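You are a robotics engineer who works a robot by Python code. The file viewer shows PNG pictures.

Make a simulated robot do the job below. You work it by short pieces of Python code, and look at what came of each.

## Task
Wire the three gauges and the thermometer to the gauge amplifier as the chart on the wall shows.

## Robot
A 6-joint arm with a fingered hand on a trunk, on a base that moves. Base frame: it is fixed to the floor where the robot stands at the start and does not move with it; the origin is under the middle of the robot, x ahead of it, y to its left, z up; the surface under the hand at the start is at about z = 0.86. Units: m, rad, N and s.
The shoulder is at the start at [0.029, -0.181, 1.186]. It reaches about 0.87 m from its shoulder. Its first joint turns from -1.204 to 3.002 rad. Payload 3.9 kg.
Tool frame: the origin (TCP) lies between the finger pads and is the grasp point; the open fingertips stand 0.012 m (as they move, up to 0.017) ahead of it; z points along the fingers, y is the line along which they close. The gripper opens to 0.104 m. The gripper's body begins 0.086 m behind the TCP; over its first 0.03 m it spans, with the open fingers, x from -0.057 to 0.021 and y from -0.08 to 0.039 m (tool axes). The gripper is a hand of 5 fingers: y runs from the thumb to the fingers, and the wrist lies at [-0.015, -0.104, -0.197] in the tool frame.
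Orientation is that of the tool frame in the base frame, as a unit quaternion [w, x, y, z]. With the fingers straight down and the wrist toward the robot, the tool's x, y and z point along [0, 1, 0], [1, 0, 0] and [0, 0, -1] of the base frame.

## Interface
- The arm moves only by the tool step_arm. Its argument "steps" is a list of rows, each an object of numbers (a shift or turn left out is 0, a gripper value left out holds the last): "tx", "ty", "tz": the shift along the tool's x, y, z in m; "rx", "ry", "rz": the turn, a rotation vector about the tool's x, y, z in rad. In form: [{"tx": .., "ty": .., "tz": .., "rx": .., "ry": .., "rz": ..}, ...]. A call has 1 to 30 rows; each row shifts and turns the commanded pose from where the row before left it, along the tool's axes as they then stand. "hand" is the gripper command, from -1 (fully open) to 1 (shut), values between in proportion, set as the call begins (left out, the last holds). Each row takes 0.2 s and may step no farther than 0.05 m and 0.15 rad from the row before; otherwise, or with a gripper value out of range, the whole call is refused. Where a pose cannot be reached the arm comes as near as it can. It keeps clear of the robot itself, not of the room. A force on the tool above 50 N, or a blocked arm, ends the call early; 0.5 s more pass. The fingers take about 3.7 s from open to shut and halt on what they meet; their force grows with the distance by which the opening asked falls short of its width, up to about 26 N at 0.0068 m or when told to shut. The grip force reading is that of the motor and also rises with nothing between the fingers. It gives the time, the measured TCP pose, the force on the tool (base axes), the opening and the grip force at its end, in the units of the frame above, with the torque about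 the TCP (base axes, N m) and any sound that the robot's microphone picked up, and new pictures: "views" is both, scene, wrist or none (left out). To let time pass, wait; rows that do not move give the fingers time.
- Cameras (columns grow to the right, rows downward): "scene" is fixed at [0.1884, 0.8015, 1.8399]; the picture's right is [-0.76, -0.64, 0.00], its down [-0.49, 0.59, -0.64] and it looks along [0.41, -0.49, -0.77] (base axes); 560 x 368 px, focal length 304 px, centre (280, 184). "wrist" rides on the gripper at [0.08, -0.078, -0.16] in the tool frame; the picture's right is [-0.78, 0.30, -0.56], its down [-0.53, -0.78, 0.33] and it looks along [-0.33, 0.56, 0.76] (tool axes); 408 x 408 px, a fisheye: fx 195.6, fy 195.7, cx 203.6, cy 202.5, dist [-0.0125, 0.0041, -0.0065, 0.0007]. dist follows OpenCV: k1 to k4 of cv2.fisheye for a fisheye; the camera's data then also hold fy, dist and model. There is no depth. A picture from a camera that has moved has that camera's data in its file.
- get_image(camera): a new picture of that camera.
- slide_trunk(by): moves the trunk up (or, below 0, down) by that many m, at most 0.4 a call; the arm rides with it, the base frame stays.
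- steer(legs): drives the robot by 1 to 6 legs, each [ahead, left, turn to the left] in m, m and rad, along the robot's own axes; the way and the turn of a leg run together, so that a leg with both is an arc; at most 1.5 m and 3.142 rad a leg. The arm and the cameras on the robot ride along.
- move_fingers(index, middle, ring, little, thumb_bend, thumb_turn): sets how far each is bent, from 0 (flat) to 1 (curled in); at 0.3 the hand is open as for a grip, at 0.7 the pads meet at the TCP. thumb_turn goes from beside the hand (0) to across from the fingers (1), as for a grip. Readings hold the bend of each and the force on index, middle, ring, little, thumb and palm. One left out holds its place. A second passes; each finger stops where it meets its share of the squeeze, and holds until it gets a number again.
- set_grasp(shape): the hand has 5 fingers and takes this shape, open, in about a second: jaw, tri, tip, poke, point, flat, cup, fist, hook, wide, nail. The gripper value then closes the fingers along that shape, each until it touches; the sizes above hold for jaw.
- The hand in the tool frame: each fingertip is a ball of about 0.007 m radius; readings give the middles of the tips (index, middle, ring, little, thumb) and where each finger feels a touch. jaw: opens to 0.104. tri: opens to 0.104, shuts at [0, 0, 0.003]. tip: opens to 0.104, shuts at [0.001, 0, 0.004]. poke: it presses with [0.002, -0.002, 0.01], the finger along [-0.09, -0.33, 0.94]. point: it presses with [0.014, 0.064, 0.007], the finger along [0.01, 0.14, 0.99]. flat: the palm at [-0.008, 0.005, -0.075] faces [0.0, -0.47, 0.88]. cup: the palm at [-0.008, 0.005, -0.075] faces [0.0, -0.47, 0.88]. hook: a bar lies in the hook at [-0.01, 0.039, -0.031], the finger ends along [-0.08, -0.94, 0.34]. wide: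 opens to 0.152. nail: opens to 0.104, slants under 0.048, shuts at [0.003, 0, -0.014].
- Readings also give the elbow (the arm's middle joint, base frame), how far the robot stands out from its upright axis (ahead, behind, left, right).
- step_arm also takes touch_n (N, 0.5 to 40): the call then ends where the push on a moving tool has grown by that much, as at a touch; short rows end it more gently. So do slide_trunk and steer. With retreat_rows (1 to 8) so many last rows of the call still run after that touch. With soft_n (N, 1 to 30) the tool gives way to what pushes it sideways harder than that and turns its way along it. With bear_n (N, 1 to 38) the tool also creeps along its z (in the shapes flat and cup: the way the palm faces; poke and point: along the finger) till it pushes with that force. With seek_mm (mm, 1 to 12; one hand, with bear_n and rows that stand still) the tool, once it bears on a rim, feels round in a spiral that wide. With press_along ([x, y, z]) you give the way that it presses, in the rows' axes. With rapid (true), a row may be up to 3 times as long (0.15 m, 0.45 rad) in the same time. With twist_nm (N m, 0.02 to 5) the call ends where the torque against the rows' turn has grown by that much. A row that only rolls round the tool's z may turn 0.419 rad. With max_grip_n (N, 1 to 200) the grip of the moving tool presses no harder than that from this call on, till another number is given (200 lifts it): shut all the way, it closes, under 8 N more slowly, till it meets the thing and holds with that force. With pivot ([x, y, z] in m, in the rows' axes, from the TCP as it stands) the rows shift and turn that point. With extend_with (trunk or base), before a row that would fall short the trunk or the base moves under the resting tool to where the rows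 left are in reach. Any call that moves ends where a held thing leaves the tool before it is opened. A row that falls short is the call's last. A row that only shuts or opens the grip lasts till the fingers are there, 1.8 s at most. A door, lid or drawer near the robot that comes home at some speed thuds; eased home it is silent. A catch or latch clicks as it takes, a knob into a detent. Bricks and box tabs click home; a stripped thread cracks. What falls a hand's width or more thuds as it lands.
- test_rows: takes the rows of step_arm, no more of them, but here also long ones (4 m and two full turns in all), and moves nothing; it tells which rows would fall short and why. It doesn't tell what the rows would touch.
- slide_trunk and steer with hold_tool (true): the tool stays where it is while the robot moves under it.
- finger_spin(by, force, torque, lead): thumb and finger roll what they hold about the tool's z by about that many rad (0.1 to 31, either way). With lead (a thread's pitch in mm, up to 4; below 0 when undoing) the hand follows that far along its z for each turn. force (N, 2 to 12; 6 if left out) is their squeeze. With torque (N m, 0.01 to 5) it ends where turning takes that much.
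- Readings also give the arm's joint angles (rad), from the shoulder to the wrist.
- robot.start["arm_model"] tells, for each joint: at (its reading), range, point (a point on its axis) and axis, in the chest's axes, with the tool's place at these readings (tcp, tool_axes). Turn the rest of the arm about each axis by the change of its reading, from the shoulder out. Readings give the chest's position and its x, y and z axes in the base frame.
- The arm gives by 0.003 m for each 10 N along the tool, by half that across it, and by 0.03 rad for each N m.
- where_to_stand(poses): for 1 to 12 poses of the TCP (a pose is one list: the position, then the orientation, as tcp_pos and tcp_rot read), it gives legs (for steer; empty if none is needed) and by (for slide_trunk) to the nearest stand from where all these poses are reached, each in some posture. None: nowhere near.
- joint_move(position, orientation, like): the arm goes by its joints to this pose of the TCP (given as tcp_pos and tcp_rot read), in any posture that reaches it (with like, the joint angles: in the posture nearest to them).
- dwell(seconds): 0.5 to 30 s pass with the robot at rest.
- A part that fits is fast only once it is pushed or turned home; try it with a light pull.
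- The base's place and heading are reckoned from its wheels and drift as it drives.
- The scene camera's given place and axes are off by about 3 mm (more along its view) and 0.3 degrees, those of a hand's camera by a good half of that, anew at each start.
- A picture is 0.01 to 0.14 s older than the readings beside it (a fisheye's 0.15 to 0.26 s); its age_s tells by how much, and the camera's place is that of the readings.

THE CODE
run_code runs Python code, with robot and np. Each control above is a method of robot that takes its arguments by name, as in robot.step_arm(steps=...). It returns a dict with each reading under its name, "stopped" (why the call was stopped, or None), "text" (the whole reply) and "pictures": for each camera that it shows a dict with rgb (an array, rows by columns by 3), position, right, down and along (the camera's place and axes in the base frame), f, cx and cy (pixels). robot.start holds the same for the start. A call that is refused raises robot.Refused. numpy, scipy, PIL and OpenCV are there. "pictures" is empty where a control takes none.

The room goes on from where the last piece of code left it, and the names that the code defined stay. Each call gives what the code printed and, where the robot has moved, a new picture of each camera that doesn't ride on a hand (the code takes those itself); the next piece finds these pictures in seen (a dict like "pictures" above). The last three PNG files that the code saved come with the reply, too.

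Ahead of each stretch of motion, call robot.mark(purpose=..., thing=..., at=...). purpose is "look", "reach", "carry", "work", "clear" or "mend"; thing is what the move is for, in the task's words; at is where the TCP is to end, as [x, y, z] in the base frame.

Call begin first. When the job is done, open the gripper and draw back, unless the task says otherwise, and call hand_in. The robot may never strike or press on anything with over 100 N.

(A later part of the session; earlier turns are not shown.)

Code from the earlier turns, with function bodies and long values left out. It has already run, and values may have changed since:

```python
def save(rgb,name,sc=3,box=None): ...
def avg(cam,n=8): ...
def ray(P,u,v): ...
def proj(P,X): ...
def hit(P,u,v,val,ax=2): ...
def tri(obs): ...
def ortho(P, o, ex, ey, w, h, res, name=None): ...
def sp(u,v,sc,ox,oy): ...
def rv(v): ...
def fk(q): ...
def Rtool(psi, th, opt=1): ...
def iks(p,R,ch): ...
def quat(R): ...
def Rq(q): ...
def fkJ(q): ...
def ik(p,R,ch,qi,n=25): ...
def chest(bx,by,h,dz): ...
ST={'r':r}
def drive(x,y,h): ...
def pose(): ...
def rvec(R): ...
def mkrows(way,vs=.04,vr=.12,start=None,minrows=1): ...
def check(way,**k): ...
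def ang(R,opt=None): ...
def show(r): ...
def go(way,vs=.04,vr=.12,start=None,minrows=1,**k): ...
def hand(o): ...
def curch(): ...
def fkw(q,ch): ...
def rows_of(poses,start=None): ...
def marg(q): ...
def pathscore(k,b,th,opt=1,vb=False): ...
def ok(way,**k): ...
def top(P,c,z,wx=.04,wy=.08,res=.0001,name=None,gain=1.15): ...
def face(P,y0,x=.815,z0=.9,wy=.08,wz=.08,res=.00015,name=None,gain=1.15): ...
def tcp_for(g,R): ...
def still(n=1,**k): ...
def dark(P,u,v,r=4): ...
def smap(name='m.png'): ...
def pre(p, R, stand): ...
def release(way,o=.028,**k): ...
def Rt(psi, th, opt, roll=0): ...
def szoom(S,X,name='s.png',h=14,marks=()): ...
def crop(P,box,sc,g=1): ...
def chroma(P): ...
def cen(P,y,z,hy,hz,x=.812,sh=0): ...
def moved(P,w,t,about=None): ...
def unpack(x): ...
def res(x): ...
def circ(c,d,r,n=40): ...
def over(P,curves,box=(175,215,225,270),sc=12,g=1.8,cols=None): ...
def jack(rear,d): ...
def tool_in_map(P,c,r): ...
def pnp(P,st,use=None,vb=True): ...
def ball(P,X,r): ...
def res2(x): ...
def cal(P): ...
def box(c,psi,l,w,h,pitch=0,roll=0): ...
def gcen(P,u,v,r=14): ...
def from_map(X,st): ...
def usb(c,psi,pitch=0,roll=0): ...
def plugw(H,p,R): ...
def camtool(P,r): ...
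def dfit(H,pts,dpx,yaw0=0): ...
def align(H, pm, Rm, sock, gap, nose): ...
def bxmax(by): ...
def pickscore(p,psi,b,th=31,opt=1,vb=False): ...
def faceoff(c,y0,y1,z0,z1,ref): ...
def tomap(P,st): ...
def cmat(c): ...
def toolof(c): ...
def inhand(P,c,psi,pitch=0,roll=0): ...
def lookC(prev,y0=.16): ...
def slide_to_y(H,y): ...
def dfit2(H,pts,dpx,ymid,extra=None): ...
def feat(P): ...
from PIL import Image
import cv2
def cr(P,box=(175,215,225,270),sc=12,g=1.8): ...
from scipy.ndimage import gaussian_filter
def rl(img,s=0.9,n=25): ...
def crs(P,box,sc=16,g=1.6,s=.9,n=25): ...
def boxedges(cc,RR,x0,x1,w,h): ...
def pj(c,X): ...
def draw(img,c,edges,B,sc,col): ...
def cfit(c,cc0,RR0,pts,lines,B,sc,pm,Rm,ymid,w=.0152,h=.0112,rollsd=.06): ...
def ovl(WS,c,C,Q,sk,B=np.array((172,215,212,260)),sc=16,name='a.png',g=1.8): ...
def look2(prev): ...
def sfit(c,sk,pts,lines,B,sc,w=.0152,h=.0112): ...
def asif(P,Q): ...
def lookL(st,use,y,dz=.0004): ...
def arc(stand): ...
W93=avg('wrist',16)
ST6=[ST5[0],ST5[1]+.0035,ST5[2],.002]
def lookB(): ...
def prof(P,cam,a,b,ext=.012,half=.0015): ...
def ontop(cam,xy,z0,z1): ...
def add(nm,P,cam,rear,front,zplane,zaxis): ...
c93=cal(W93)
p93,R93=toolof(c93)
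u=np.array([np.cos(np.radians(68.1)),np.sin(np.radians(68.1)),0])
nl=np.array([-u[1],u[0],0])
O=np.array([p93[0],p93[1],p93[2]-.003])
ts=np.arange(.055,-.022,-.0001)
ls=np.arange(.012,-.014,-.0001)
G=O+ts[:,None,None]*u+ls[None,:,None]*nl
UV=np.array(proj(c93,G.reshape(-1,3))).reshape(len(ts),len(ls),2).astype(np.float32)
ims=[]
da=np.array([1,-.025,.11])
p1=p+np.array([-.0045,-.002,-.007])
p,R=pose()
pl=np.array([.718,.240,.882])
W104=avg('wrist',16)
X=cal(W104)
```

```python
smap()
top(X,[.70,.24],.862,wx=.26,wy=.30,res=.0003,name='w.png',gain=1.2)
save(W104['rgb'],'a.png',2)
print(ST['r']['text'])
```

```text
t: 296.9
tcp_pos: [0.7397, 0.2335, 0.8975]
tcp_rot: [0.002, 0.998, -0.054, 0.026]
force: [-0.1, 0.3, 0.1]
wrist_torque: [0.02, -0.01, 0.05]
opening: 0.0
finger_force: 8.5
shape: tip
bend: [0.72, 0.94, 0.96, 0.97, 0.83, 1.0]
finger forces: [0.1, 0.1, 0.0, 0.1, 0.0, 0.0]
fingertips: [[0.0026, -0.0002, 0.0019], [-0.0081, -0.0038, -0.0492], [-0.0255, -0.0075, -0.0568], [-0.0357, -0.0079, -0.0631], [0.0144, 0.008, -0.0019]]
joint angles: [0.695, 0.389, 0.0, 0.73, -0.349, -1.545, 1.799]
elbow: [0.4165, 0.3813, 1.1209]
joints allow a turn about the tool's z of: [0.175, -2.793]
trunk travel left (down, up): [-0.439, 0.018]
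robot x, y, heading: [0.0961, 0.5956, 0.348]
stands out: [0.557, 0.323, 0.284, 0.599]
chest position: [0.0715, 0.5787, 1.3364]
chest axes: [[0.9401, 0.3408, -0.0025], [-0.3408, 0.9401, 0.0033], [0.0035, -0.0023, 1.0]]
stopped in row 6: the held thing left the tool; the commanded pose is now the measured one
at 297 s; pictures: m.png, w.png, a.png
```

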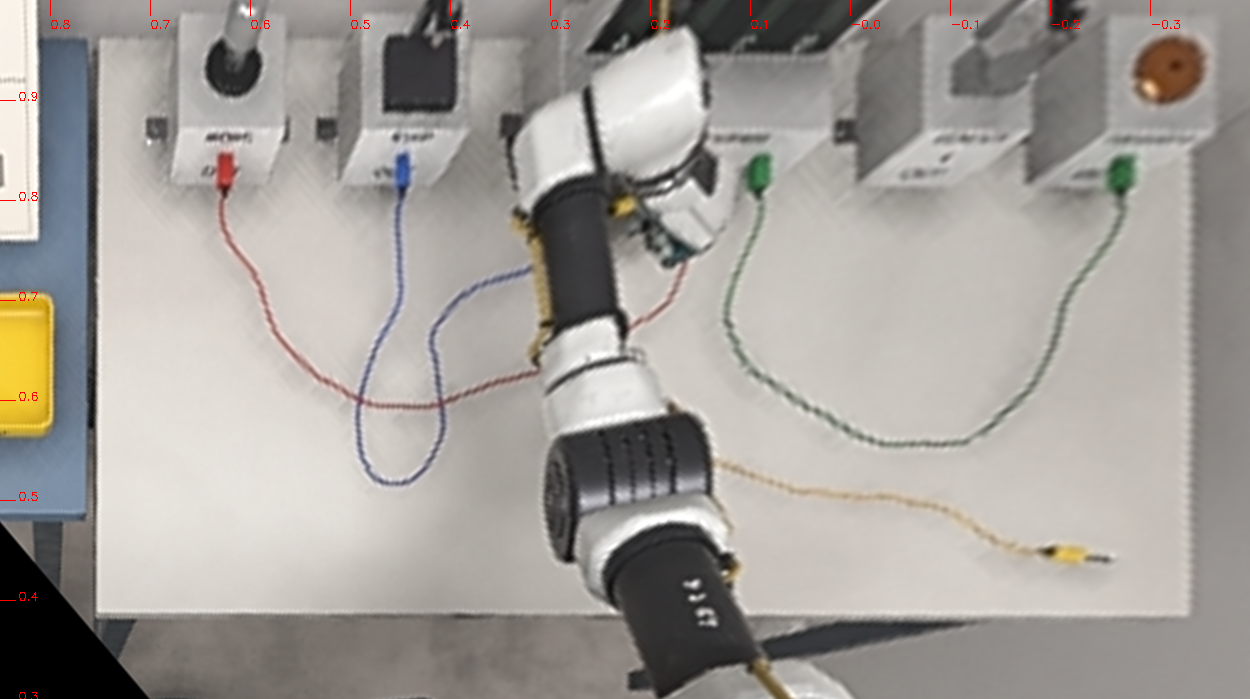

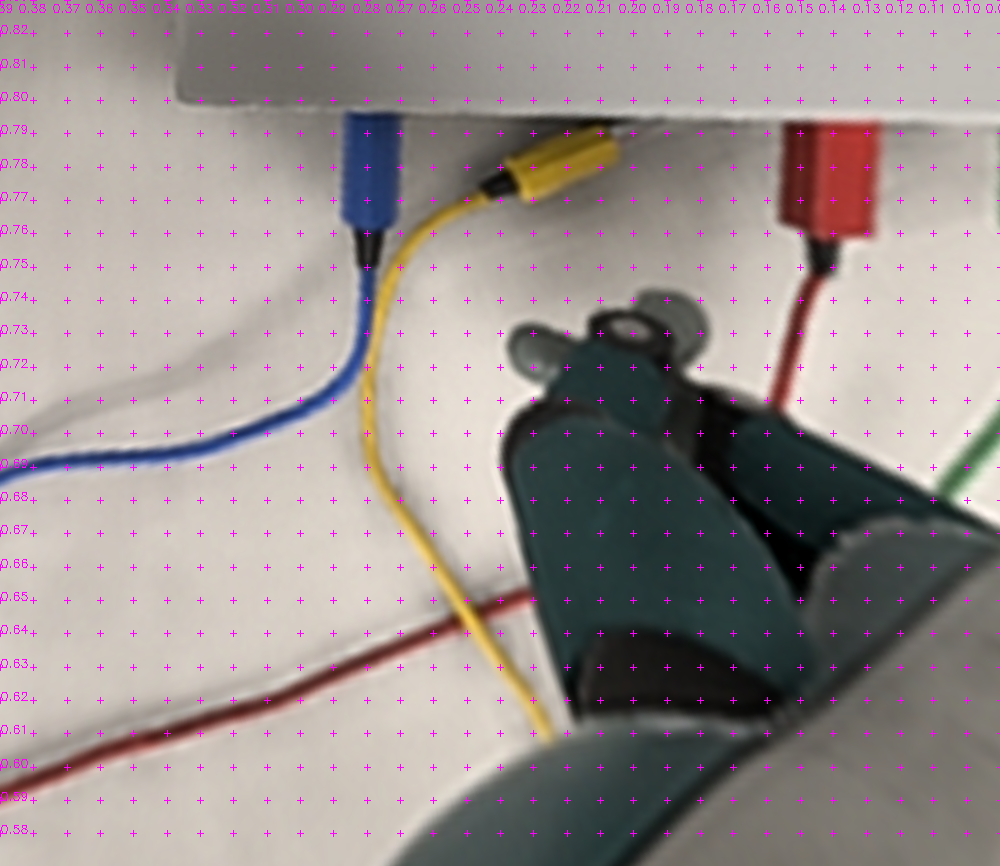

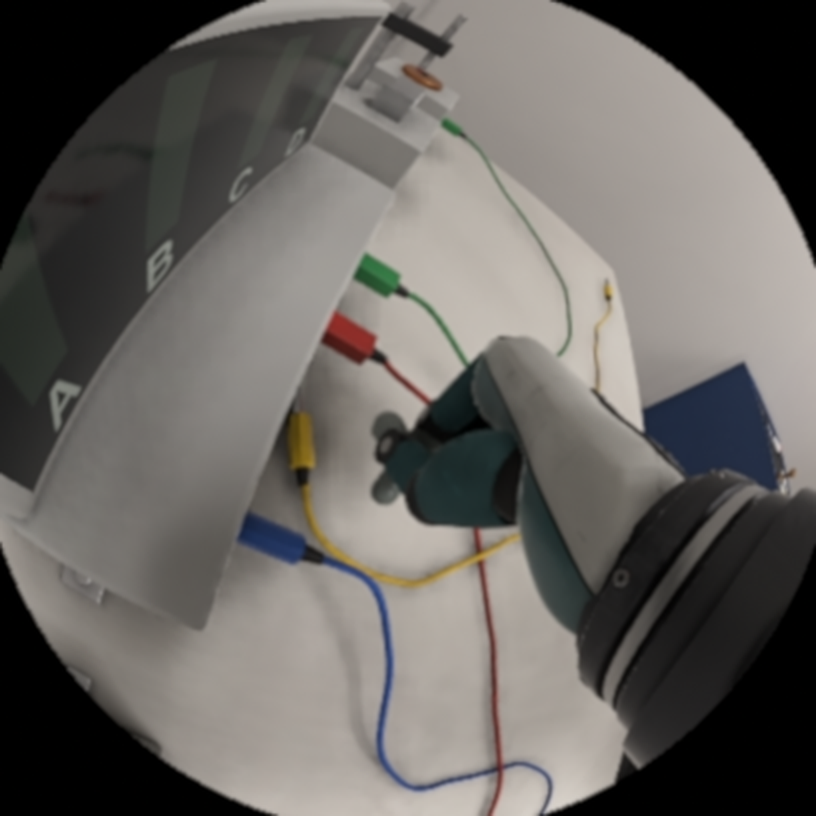

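```python
Rg=Rt(30,4,1);g=np.array([.676,.2695,.886])
robot.mark(purpose='mend',thing='yellow lead, to draw its plug clear of the amplifier',at=[g[0],g[1],.872])
p,R=pose()
r=go([(np.array([.70,.25,.90]),Rt(15,4,1)),(g,Rg)],vs=.012,vr=.08,hand=hand(.02),max_grip_n=11)
W105=avg('wrist',16);X=cal(W105);X['rgb']=rl(W105['rgb'],.9,15)
top(X,[.72,.26],.862,wx=.2,wy=.2,res=.0002,name='w.png',gain=1.2);print(toolof(X)[0],X['position'])
```

```text
t 299.7 stop: None p [0.675, 0.2674, 0.8866] ang [30.05  4.03  0.01] F [-0.5, 0.0, 0.6] T [0.01, 0.01, -0.01] op 0.0153 ff 0.0 [0.0, 0.1, 0.1, 0.0, 0.0, 0.0] tips [0.0004, 0.0186, 0.0047] [0.0007, -0.0181, 0.0026]
   > joints allow a turn about the tool's z of: [1.571, -2.793]
[0.6732 0.2683 0.886 ] [0.6923 0.3696 1.0542]
at 300 s; pictures: scene, w.png
```

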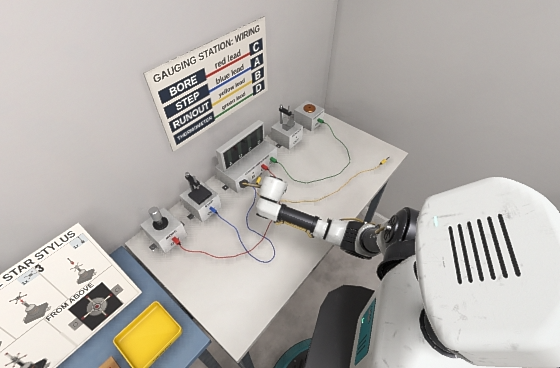

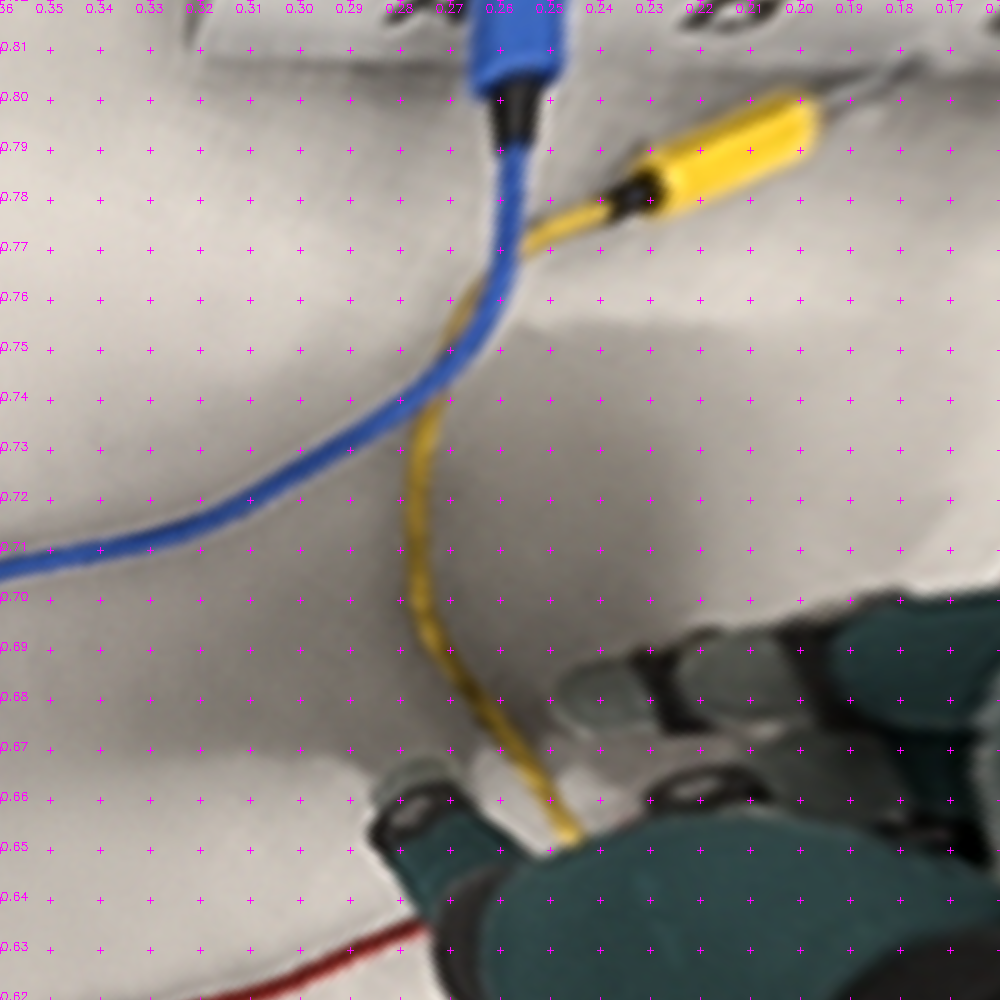

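```python
p,R=pose()
r=go([(p+np.array([.004,-.0052,-.006]),R),(p+np.array([.004,-.0052,-.018]),R)],vs=.0035,touch_n=4)
r=still(1,hand=1)
W106=avg('wrist',16);X=cal(W106);X['rgb']=rl(W106['rgb'],.9,15)
top(X,[.70,.26],.862,wx=.14,wy=.14,res=.00015,name='w.png',gain=1.3);print(toolof(X)[0],X['position'])
```

```text
t 302.1 stop: stopped in row 8: the force on the tool changed by as much as was asked; the commanded pose now lies on the row's line, as far along as the tool got p [0.6794, 0.2633, 0.8712] ang [29.89  4.05  0.37] F [0.7, -0.1, 0.5] T [0.0, -0.01, 0.02] op 0.0197 ff 0.0 [0.0, 0.0, 0.0, 0.0, 0.1, 0.0] tips [-0.0003, 0.0172, 0.0036] [0.0007, -0.0181, 0.0026]
   > joints allow a turn about the tool's z of: [1.396, -2.618]
   > stopped in row 8: the force on the tool changed by as much as was asked; the commanded pose now lies on the row's line, as far along as the tool got
t 303.2 stop: None p [0.6782, 0.2639, 0.8726] ang [29.91  3.84 -0.16] F [-0.5, 0.0, 1.5] T [0.06, -0.01, 0.02] op 0.0002 ff 6.0 [0.0, 0.1, 0.0, 0.0, 1.3, 0.0] tips [0.0008, 0.0055, 0.0047] [-0.0005, -0.0091, 0.0043]
   > mean force: [0.0, 0.01, 1.23]
   > touch: [-, -, -, -, [0.0048, -0.0121, 0.013]]
   > joints allow a turn about the tool's z of: [1.396, -2.618]
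[0.6781 0.2636 0.8713] [0.6979 0.3641 1.04  ]
at 303 s; pictures: scene, w.png
```

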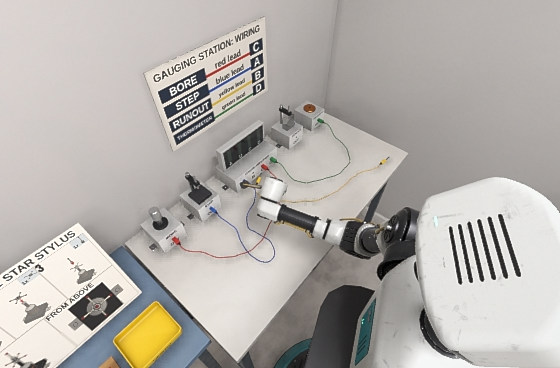

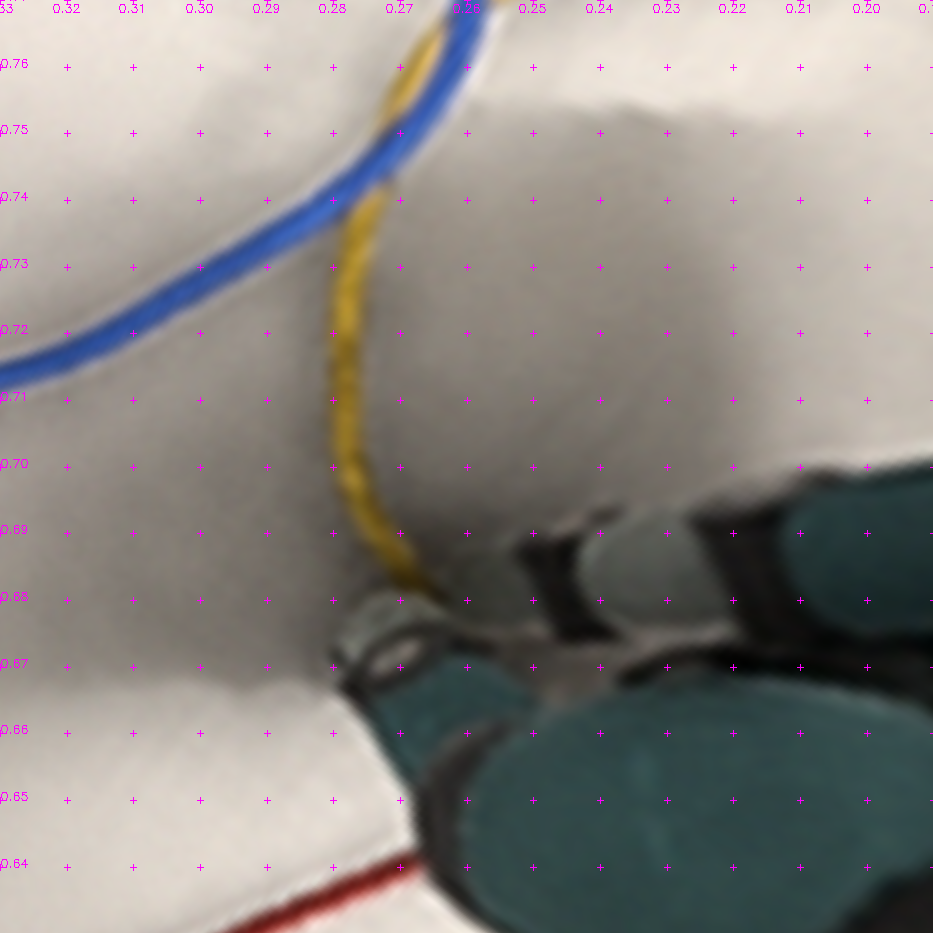

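```python
p,R=pose()
r=go([(p+np.array([-.016,.014,0]),R)],vs=.006)
W107=avg('wrist',16);X=cal(W107);X['rgb']=rl(W107['rgb'],.9,15)
top(X,[.71,.26],.862,wx=.2,wy=.2,res=.0002,name='w.png',gain=1.2);print(toolof(X)[0],X['position'])
smap()
```

```text
t 304.8 stop: None p [0.6649, 0.2777, 0.8721] ang [29.91  3.84 -0.16] F [0.1, 0.1, -0.3] T [-0.04, 0.02, -0.03] op 0.0002 ff 11.2 [0.0, 0.0, 0.0, 0.0, 0.0, 0.1] tips [0.0008, 0.0048, 0.0054] [-0.0002, -0.0075, 0.0044]
   > joints allow a turn about the tool's z of: [1.745, -2.967]
[0.6637 0.2778 0.8712] [0.6835 0.3782 1.0399]
at 305 s; pictures: scene, w.png, m.png
```

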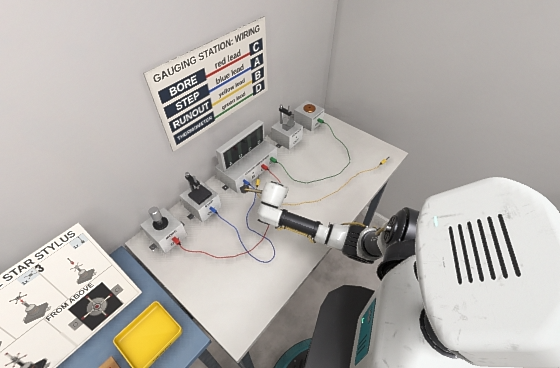

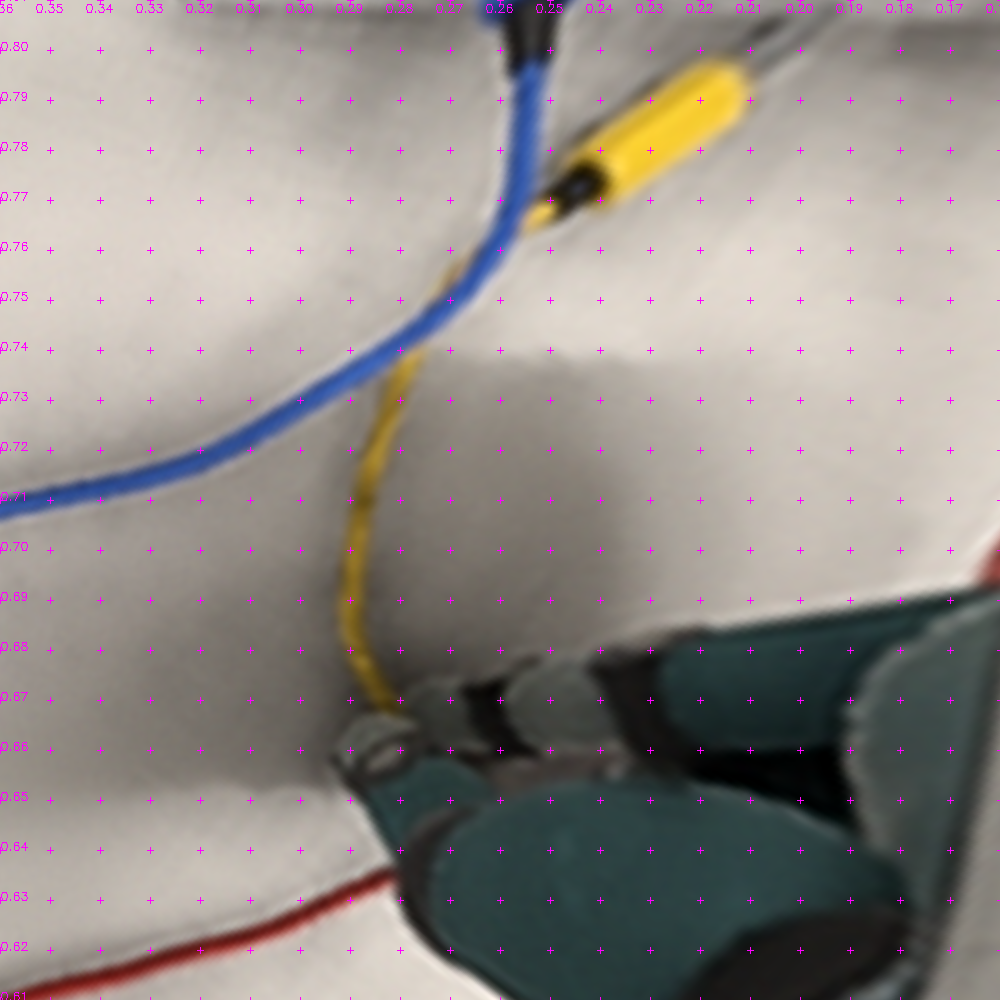

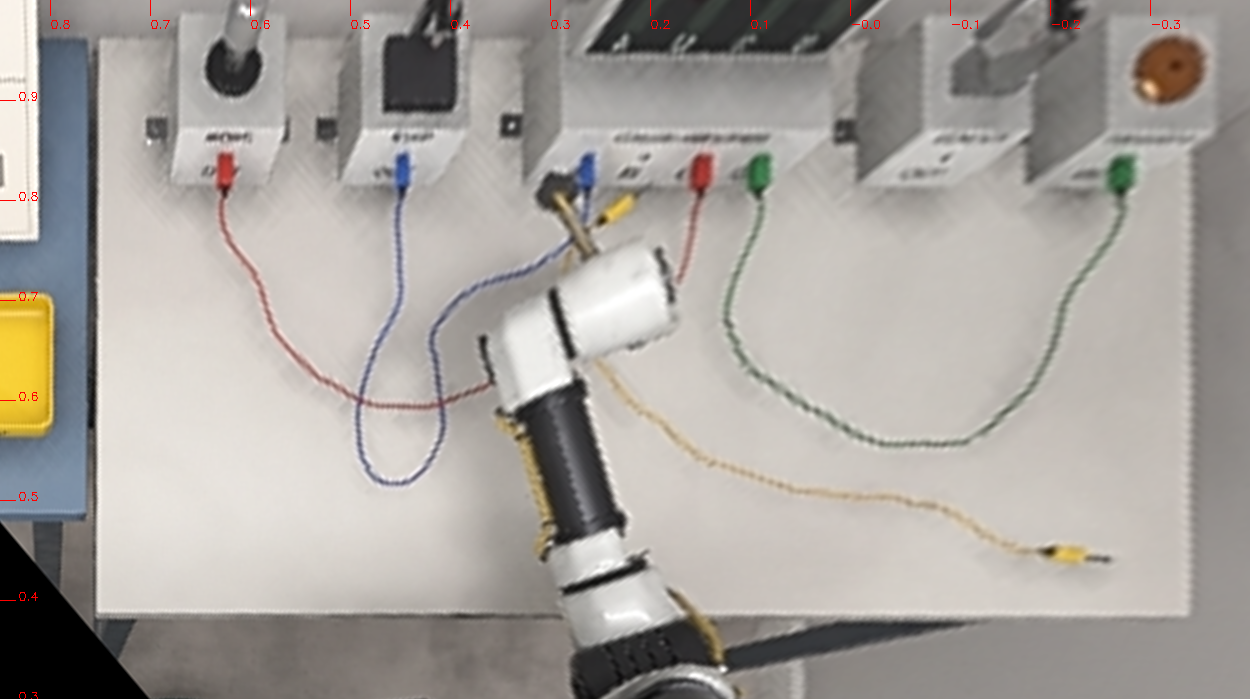

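```python
p,R=pose()
Rg=Rt(55,4,1);g=np.array([.599,.192,.8722])
robot.mark(purpose='mend',thing='yellow lead, to draw its plug clear of the amplifier',at=[.53,.25,.872])
r=go([(p+[-.001,-.001,.012],R),(np.array([.635,.235,.888]),Rt(42,4,1)),(g+[0,0,.008],Rg)],vs=.018,vr=.1)
p,R=pose()
r=go([(np.array([g[0],g[1],.869]),Rg)],vs=.003,touch_n=3)
W108=avg('wrist',8);X=cal(W108)
top(X,[.60,.22],.862,wx=.14,wy=.14,res=.0002,name='a.png',gain=1.2)
```

```text
t 307.2 stop: None p [0.5962, 0.1917, 0.8804] ang [55.07  4.35  0.33] F [0.3, -1.0, 0.1] T [0.0, -0.02, 0.0] op 0.0002 ff 11.2 [0.1, 0.0, 0.1, 0.0, 0.1, 0.0] tips [0.0008, 0.0048, 0.0054] [0.0004, -0.0076, 0.0042]
   > joints allow a turn about the tool's z of: [1.571, -0.873]
t 309.1 stop: stopped in row 6: the force on the tool changed by as much as was asked; the commanded pose now lies on the row's line, as far along as the tool got p [0.5989, 0.1923, 0.8726] ang [55.07  4.05  0.17] F [0.5, 1.0, 2.0] T [0.02, 0.01, -0.02] op 0.0002 ff 10.6 [0.1, 0.0, 0.0, 0.0, 1.2, 0.1] tips [0.0008, 0.0048, 0.0054] [0.0004, -0.0076, 0.0042]
   > touch: [-, -, -, -, [0.0036, -0.0123, 0.0133]]
   > joints allow a turn about the tool's z of: [1.745, -0.698]
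   > stopped in row 6: the force on the tool changed by as much as was asked; the commanded pose now lies on the row's line, as far along as the tool got
at 309 s; pictures: scene, a.png
```

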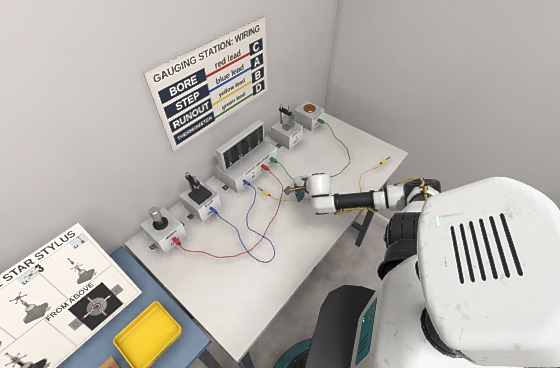

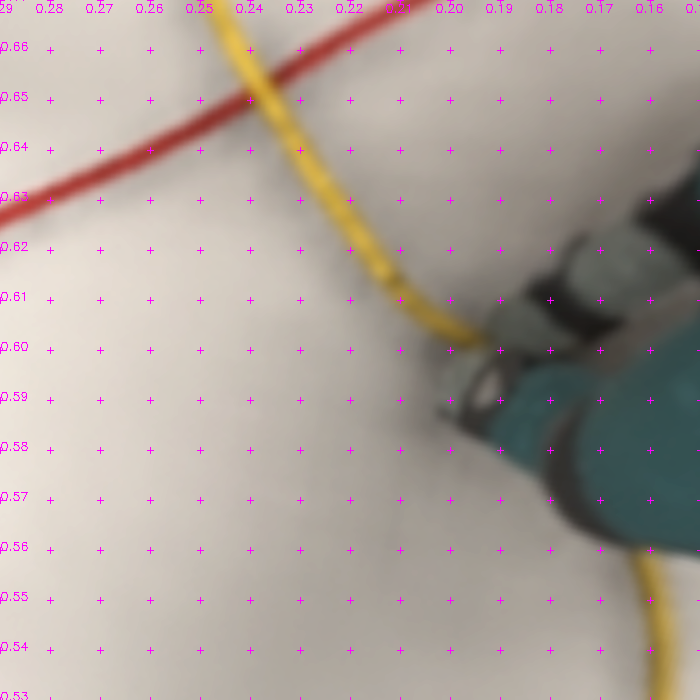

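```python
W108=avg('wrist',16);X=cal(W108);X['rgb']=rl(W108['rgb'],.9,15)
top(X,[.71,.25],.8662,wx=.22,wy=.22,res=.00025,name='w.png',gain=1.1);print(toolof(X)[0],X['position'])
smap()
save(W108['rgb'],'a.png',2)
```

```text
[0.5987 0.1901 0.8713] [0.5728 0.2904 1.0393]
at 309 s; pictures: w.png, m.png, a.png
```

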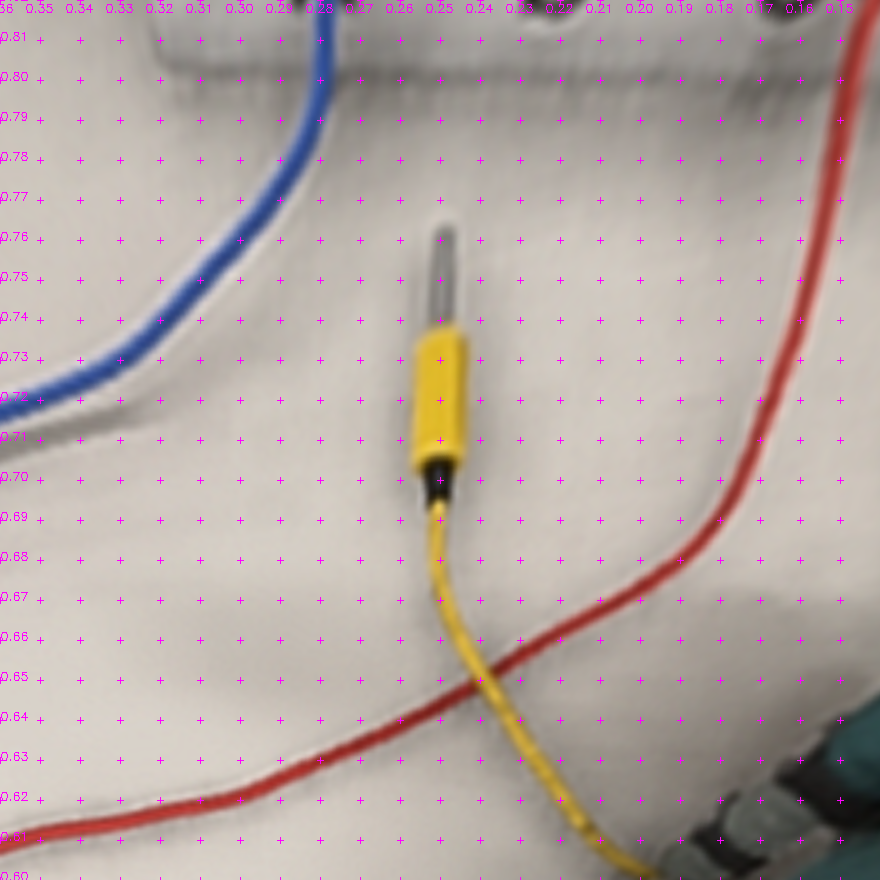

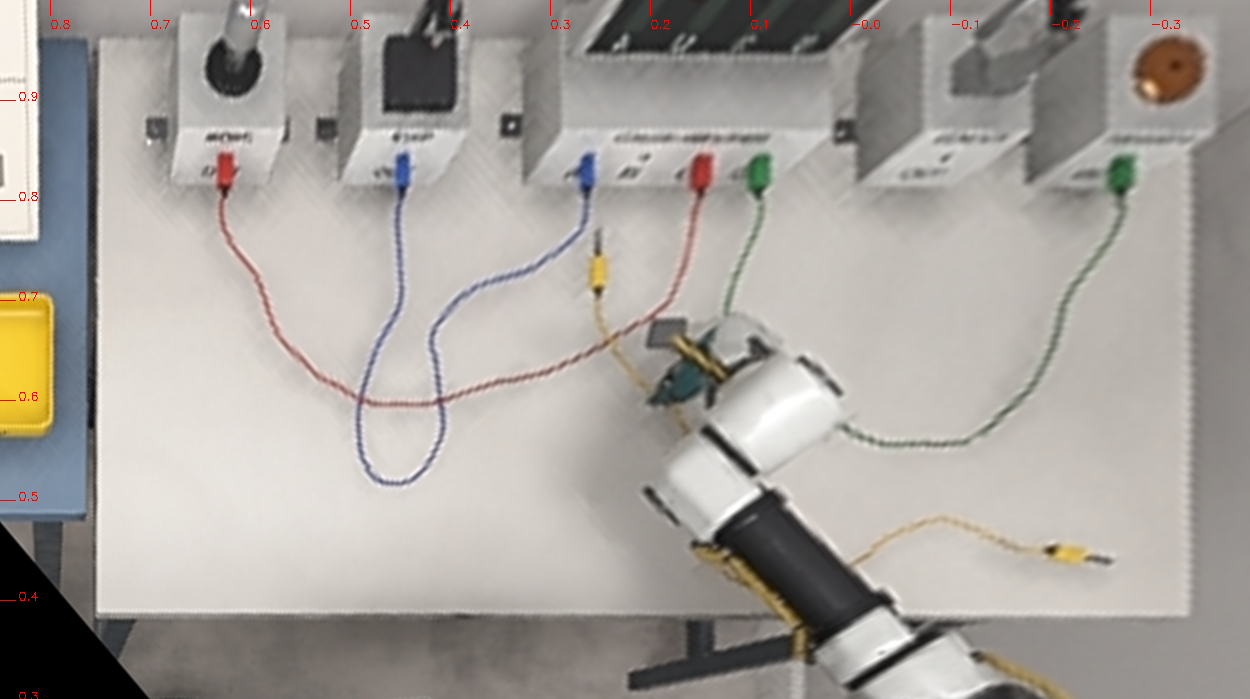

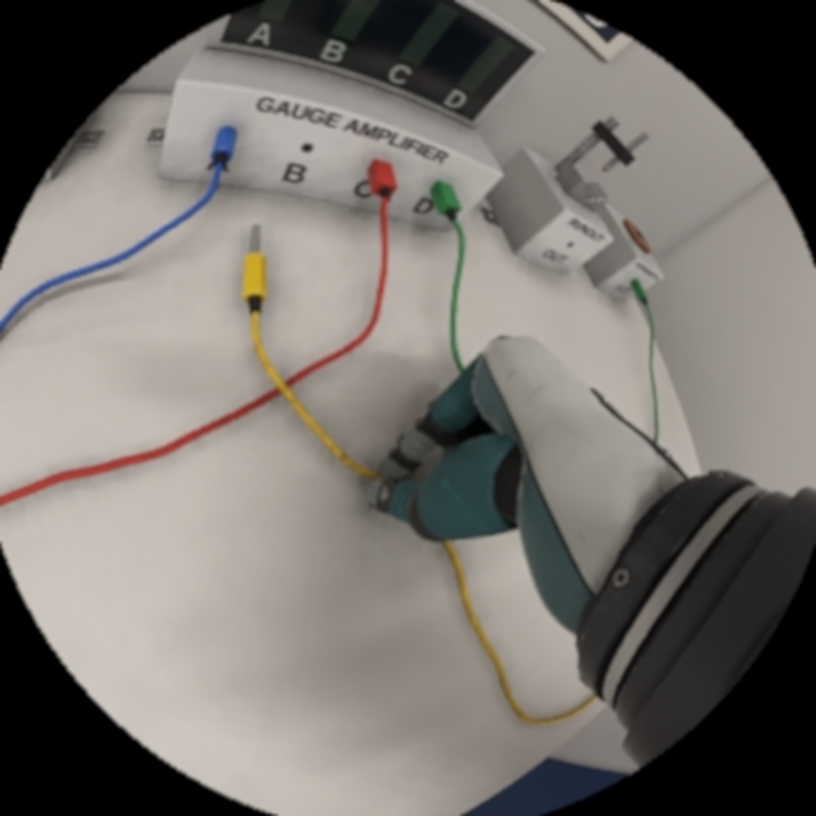

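```python
r=still(1,hand=hand(.024))
p,R=pose()
Rg=Rt(-1,10,1);g=tcp_for(np.array([.7195,.2505,.866]),Rg);g[2]=.885
robot.mark(purpose='reach',thing='left plug of the yellow lead',at=[g[0],g[1],.872])
r=go([(p+[.003,0,.02],R),(np.array([.66,.235,.905]),Rt(22,8,1)),(g+[-.004,0,.012],Rg),(g,Rg)],vs=.022,vr=.12)
W109=avg('wrist',16);X=cal(W109);X['rgb']=rl(W109['rgb'],.9,15)
top(X,[.73,.25],.8662,wx=.09,wy=.09,name='w.png',gain=1.2);print(toolof(X)[0],X['position'])
```

```text
t 310.6 stop: None p [0.5988, 0.1926, 0.8723] ang [55.17  3.89  0.22] F [-0.6, -0.5, -0.9] T [0.01, -0.01, 0.01] op 0.0269 ff 0.1 [0.0, 0.1, 0.0, 0.1, 0.1, 0.0] tips [-0.0003, 0.0195, 0.0037] [-0.0004, -0.0202, 0.003]
   > mean force: [-0.04, -0.37, 0.46]
   > joints allow a turn about the tool's z of: [1.745, -0.698]
t 313.4 stop: None p [0.7202, 0.2494, 0.8844] ang [-1.13  9.53 -0.21] F [0.8, -0.4, 0.2] T [-0.02, 0.02, -0.01] op 0.0269 ff 0.1 [0.0, 0.0, 0.0, 0.1, 0.0, 0.1] tips [-0.0003, 0.0195, 0.0037] [-0.0004, -0.0202, 0.003]
   > joints allow a turn about the tool's z of: [0.698, -2.967]
[0.7185 0.2487 0.8847] [0.7708 0.3247 1.0591]
at 313 s; pictures: scene, w.png
```

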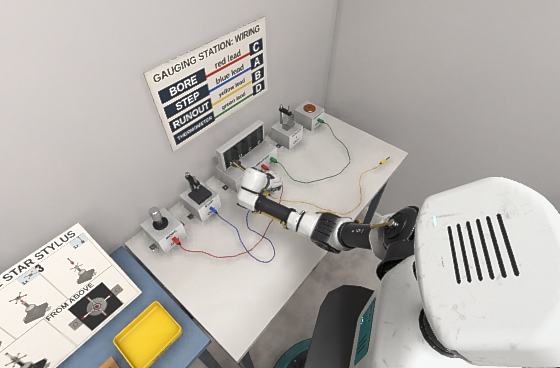

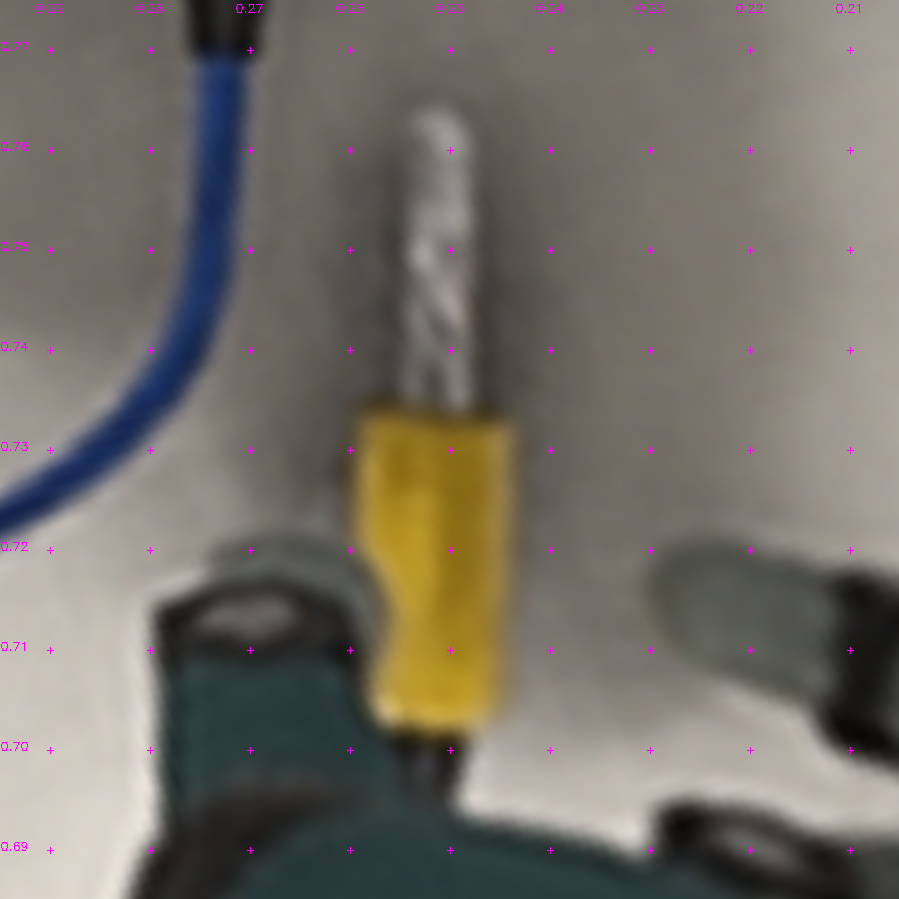

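```python
p,R=pose()
r=go([(p+np.array([-.001,.0025,-.005]),R),(p+np.array([-.001,.0025,-.016]),R)],vs=.0035,touch_n=5,max_grip_n=11)
p,R=pose()
r=go([(p+np.array([0,0,-.001]),R)],vs=.003)
r=still(1,hand=1)
W110=avg('wrist',16);X=cal(W110);X['rgb']=rl(W110['rgb'],.9,15)
top(X,[.73,.25],.8662,wx=.09,wy=.09,name='w.png',gain=1.2);print(toolof(X)[0],X['position'])
```

```text
t 315.4 stop: None p [0.7186, 0.2511, 0.8698] ang [-1.11  9.64 -0.44] F [-0.2, 0.1, 2.8] T [0.07, 0.02, 0.0] op 0.0228 ff 0.0 [4.0, 0.1, 0.0, 0.1, 6.2, 0.0] tips [0.0003, 0.0127, 0.002] [0.0004, -0.0122, 0.0011]
   > touch: [[0.0011, 0.0069, 0.0036], -, -, -, [-0.0014, -0.0104, 0.0048]]
   > joints allow a turn about the tool's z of: [0.698, -2.967]
t 316.1 stop: None p [0.7187, 0.2508, 0.8716] ang [-1.14  9.87 -0.1 ] F [0.7, -0.5, 9.1] T [0.05, 0.03, -0.01] op 0.0241 ff 0.1 [3.5, 0.0, 0.1, 0.0, 5.3, 0.1] tips [-0.0002, 0.0207, 0.0035] [-0.0003, -0.0217, 0.0037]
   > touch: [[-0.0051, 0.0232, 0.0107], -, -, -, [-0.0056, -0.0236, 0.0122]]
   > joints allow a turn about the tool's z of: [0.698, -2.967]
t 317.6 stop: None p [0.719, 0.2517, 0.8722] ang [-1.1   9.75 -0.55] F [-0.2, 1.8, 7.4] T [0.18, -0.01, -0.05] op 0.0119 ff 10.8 [8.8, 0.1, 0.0, 0.0, 16.9, 0.0] tips [0.0016, 0.0092, 0.0031] [0.0, -0.0137, 0.0031]
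   > mean force: [-0.15, 1.91, 8.77]
   > touch: [[0.003, 0.0053, 0.0039], -, -, -, [-0.002, -0.0117, 0.0067]]
   > joints allow a turn about the tool's z of: [0.698, -2.967]
[0.7192 0.2518 0.8716] [0.7703 0.3271 1.0466]
at 318 s; pictures: scene, w.png
```

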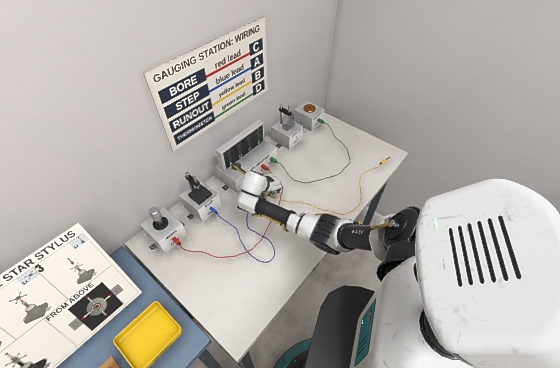

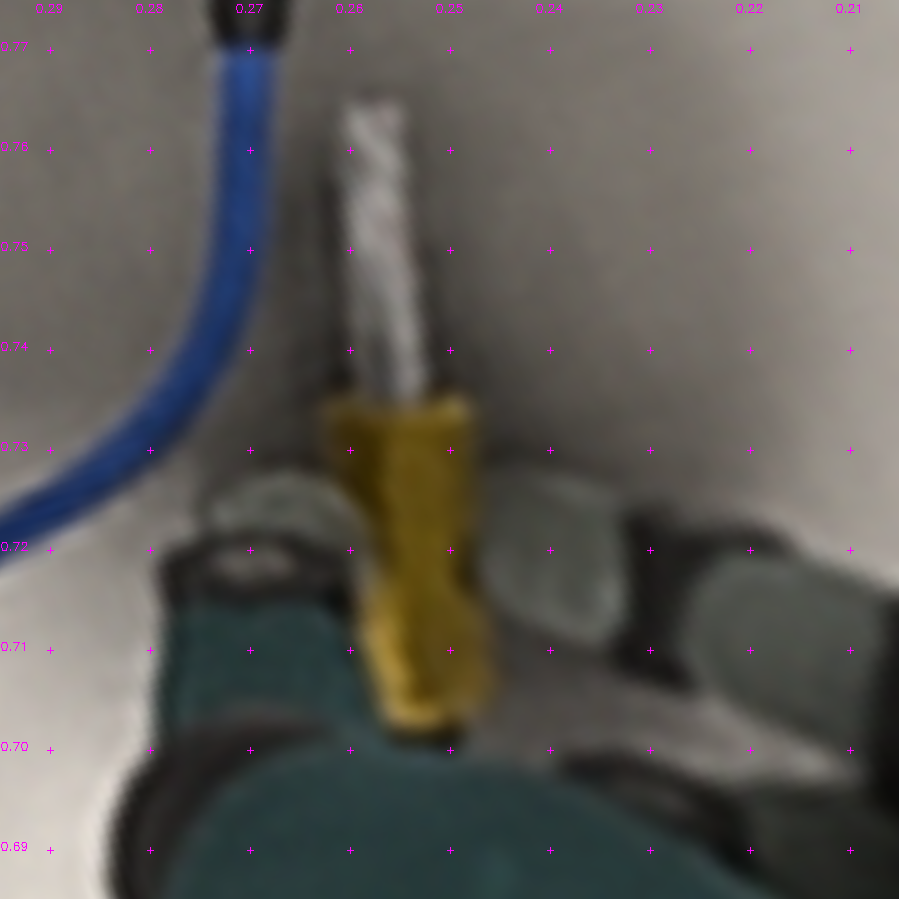

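```python
p,R=pose()
Ra=Rt(-4,9.75,1);pa=np.array([.735,.2265,.9095])
robot.mark(purpose='carry',thing='yellow plug to amplifier socket B',at=list(pa))
r=go([(p+[0,0,.012],R),(np.array([.723,.238,.903]),Ra),(pa,Ra)],vs=.007,start=(p+[0,0,-.004],R))
def lookB():
    W=avg('wrist',16);c=tomap(W,ST6)
    pm,Rm=toolof(c);print(pm)
    X=dict(c);X['rgb']=rl(W['rgb'],.9,15)
    top(X,[.775,.23],.9040,wx=.11,wy=.15,res=.00012,name='w.png',gain=1.3)
    top(asif(X,W110),[.73,.25],.8662,wx=.09,wy=.09,name='b.png',gain=1.2)
    return W,X,pm,Rm
W111,X,pm,Rm=lookB()
```

```text
t 320.3 stop: None p [0.7348, 0.2268, 0.9079] ang [-4.06  9.54  0.47] F [-0.2, -0.3, -0.8] T [0.03, -0.04, 0.02] op 0.0084 ff 5.3 [3.8, 0.0, 0.0, 0.1, 4.1, 0.0] tips [0.001, 0.0095, 0.0042] [0.0006, -0.0142, 0.0032]
   > touch: [[0.0007, 0.0049, 0.0047], -, -, -, [0.0011, -0.0083, 0.0033]]
   > joints allow a turn about the tool's z of: [0.524, -2.967]
[0.7349 0.2318 0.9073]
at 320 s; pictures: scene, w.png, b.png
```

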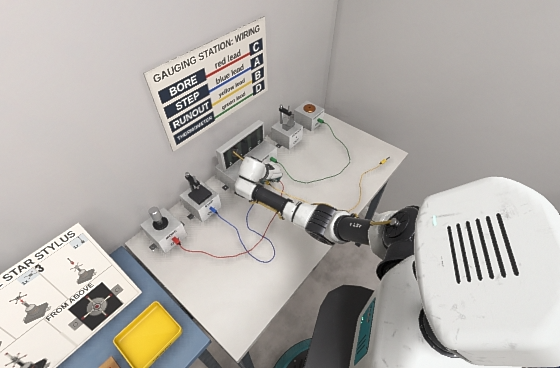

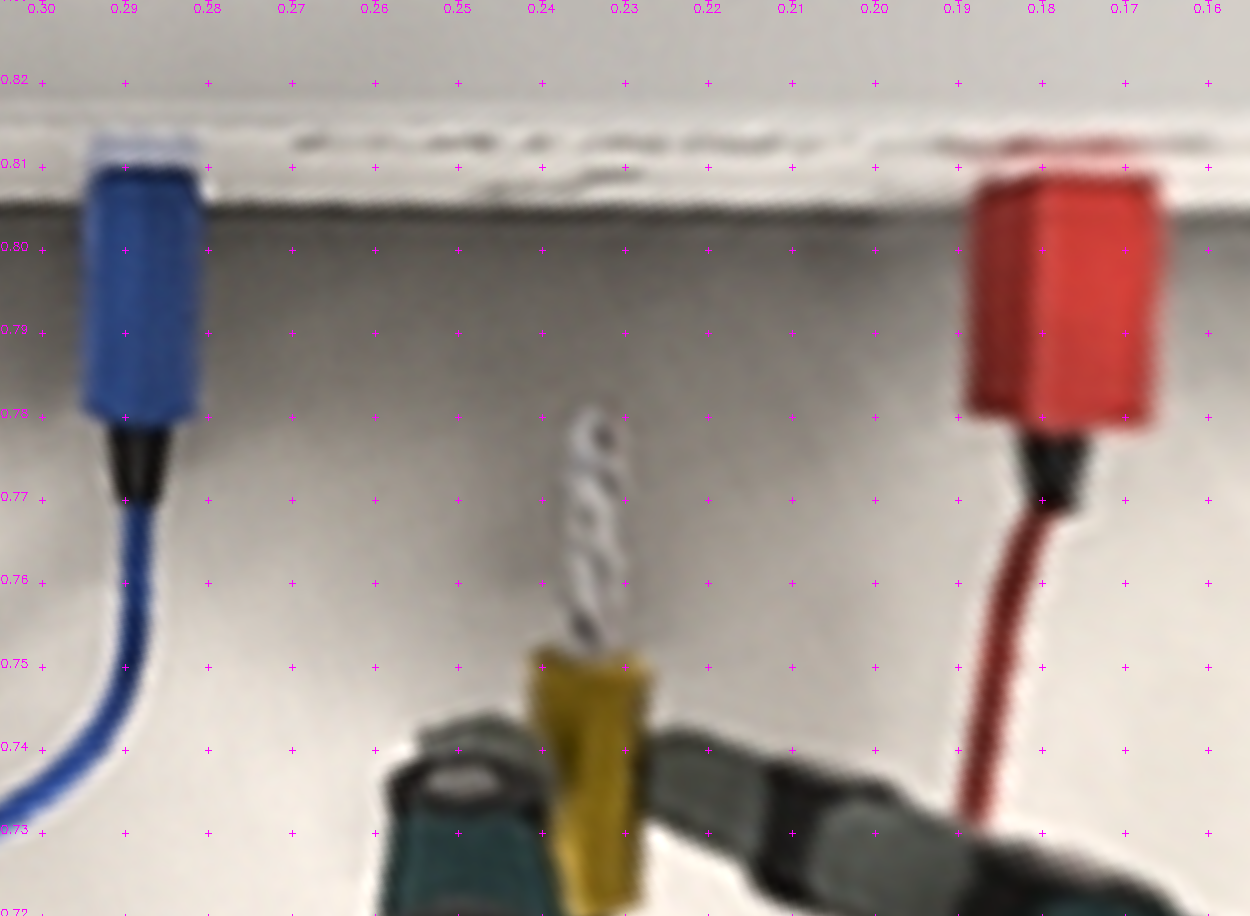

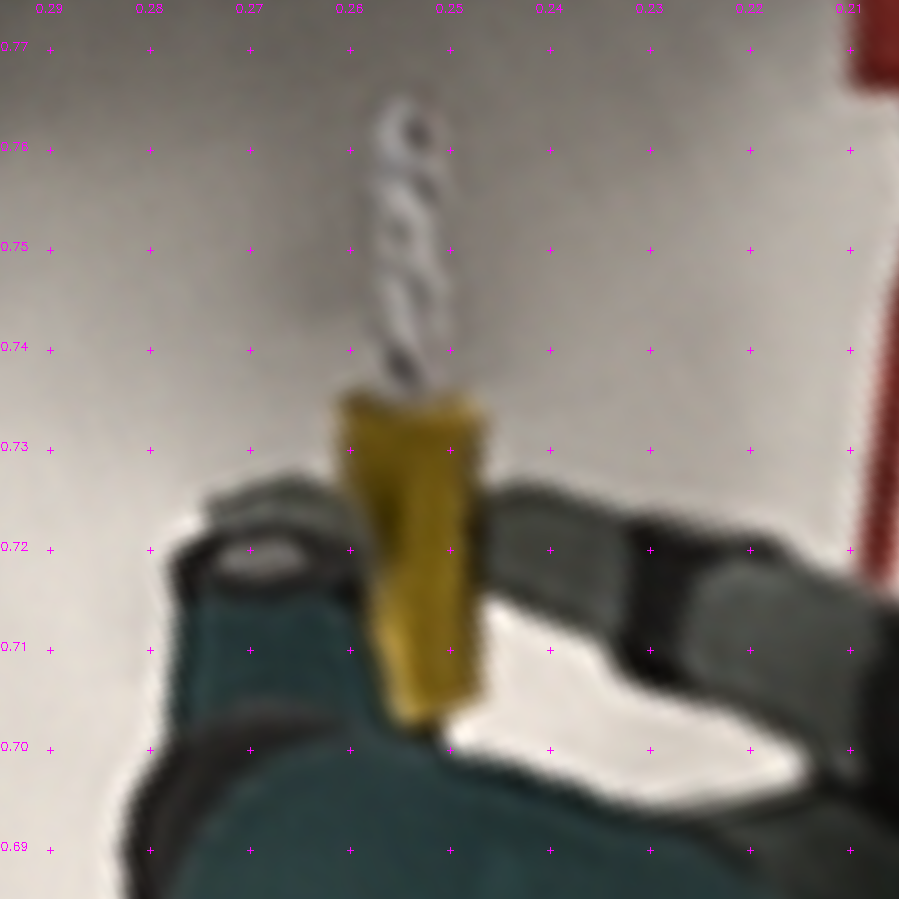

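```python
p,R=pose()
pn=p+np.array([.0245,-.0008,.0018])
robot.mark(purpose='carry',thing='yellow plug to amplifier socket B',at=list(pn))
r=go([(pn,R)],vs=.006)
W112,X,pm,Rm=lookB()
```

```text
t 322.5 stop: None p [0.7579, 0.2255, 0.9102] ang [-4.06  9.54  0.47] F [-0.7, 0.2, -0.6] T [0.02, 0.0, -0.01] op 0.0115 ff 5.5 [4.0, 0.0, 0.0, 0.0, 4.4, 0.1] tips [0.0011, 0.009, 0.0047] [-0.0004, -0.0156, 0.0031]
   > touch: [[0.0006, 0.0044, 0.0054], -, -, -, [0.0, -0.0091, 0.0031]]
   > joints allow a turn about the tool's z of: [0.349, -2.793]
[0.7597 0.2306 0.9101]
at 322 s; pictures: scene, w.png, b.png
```

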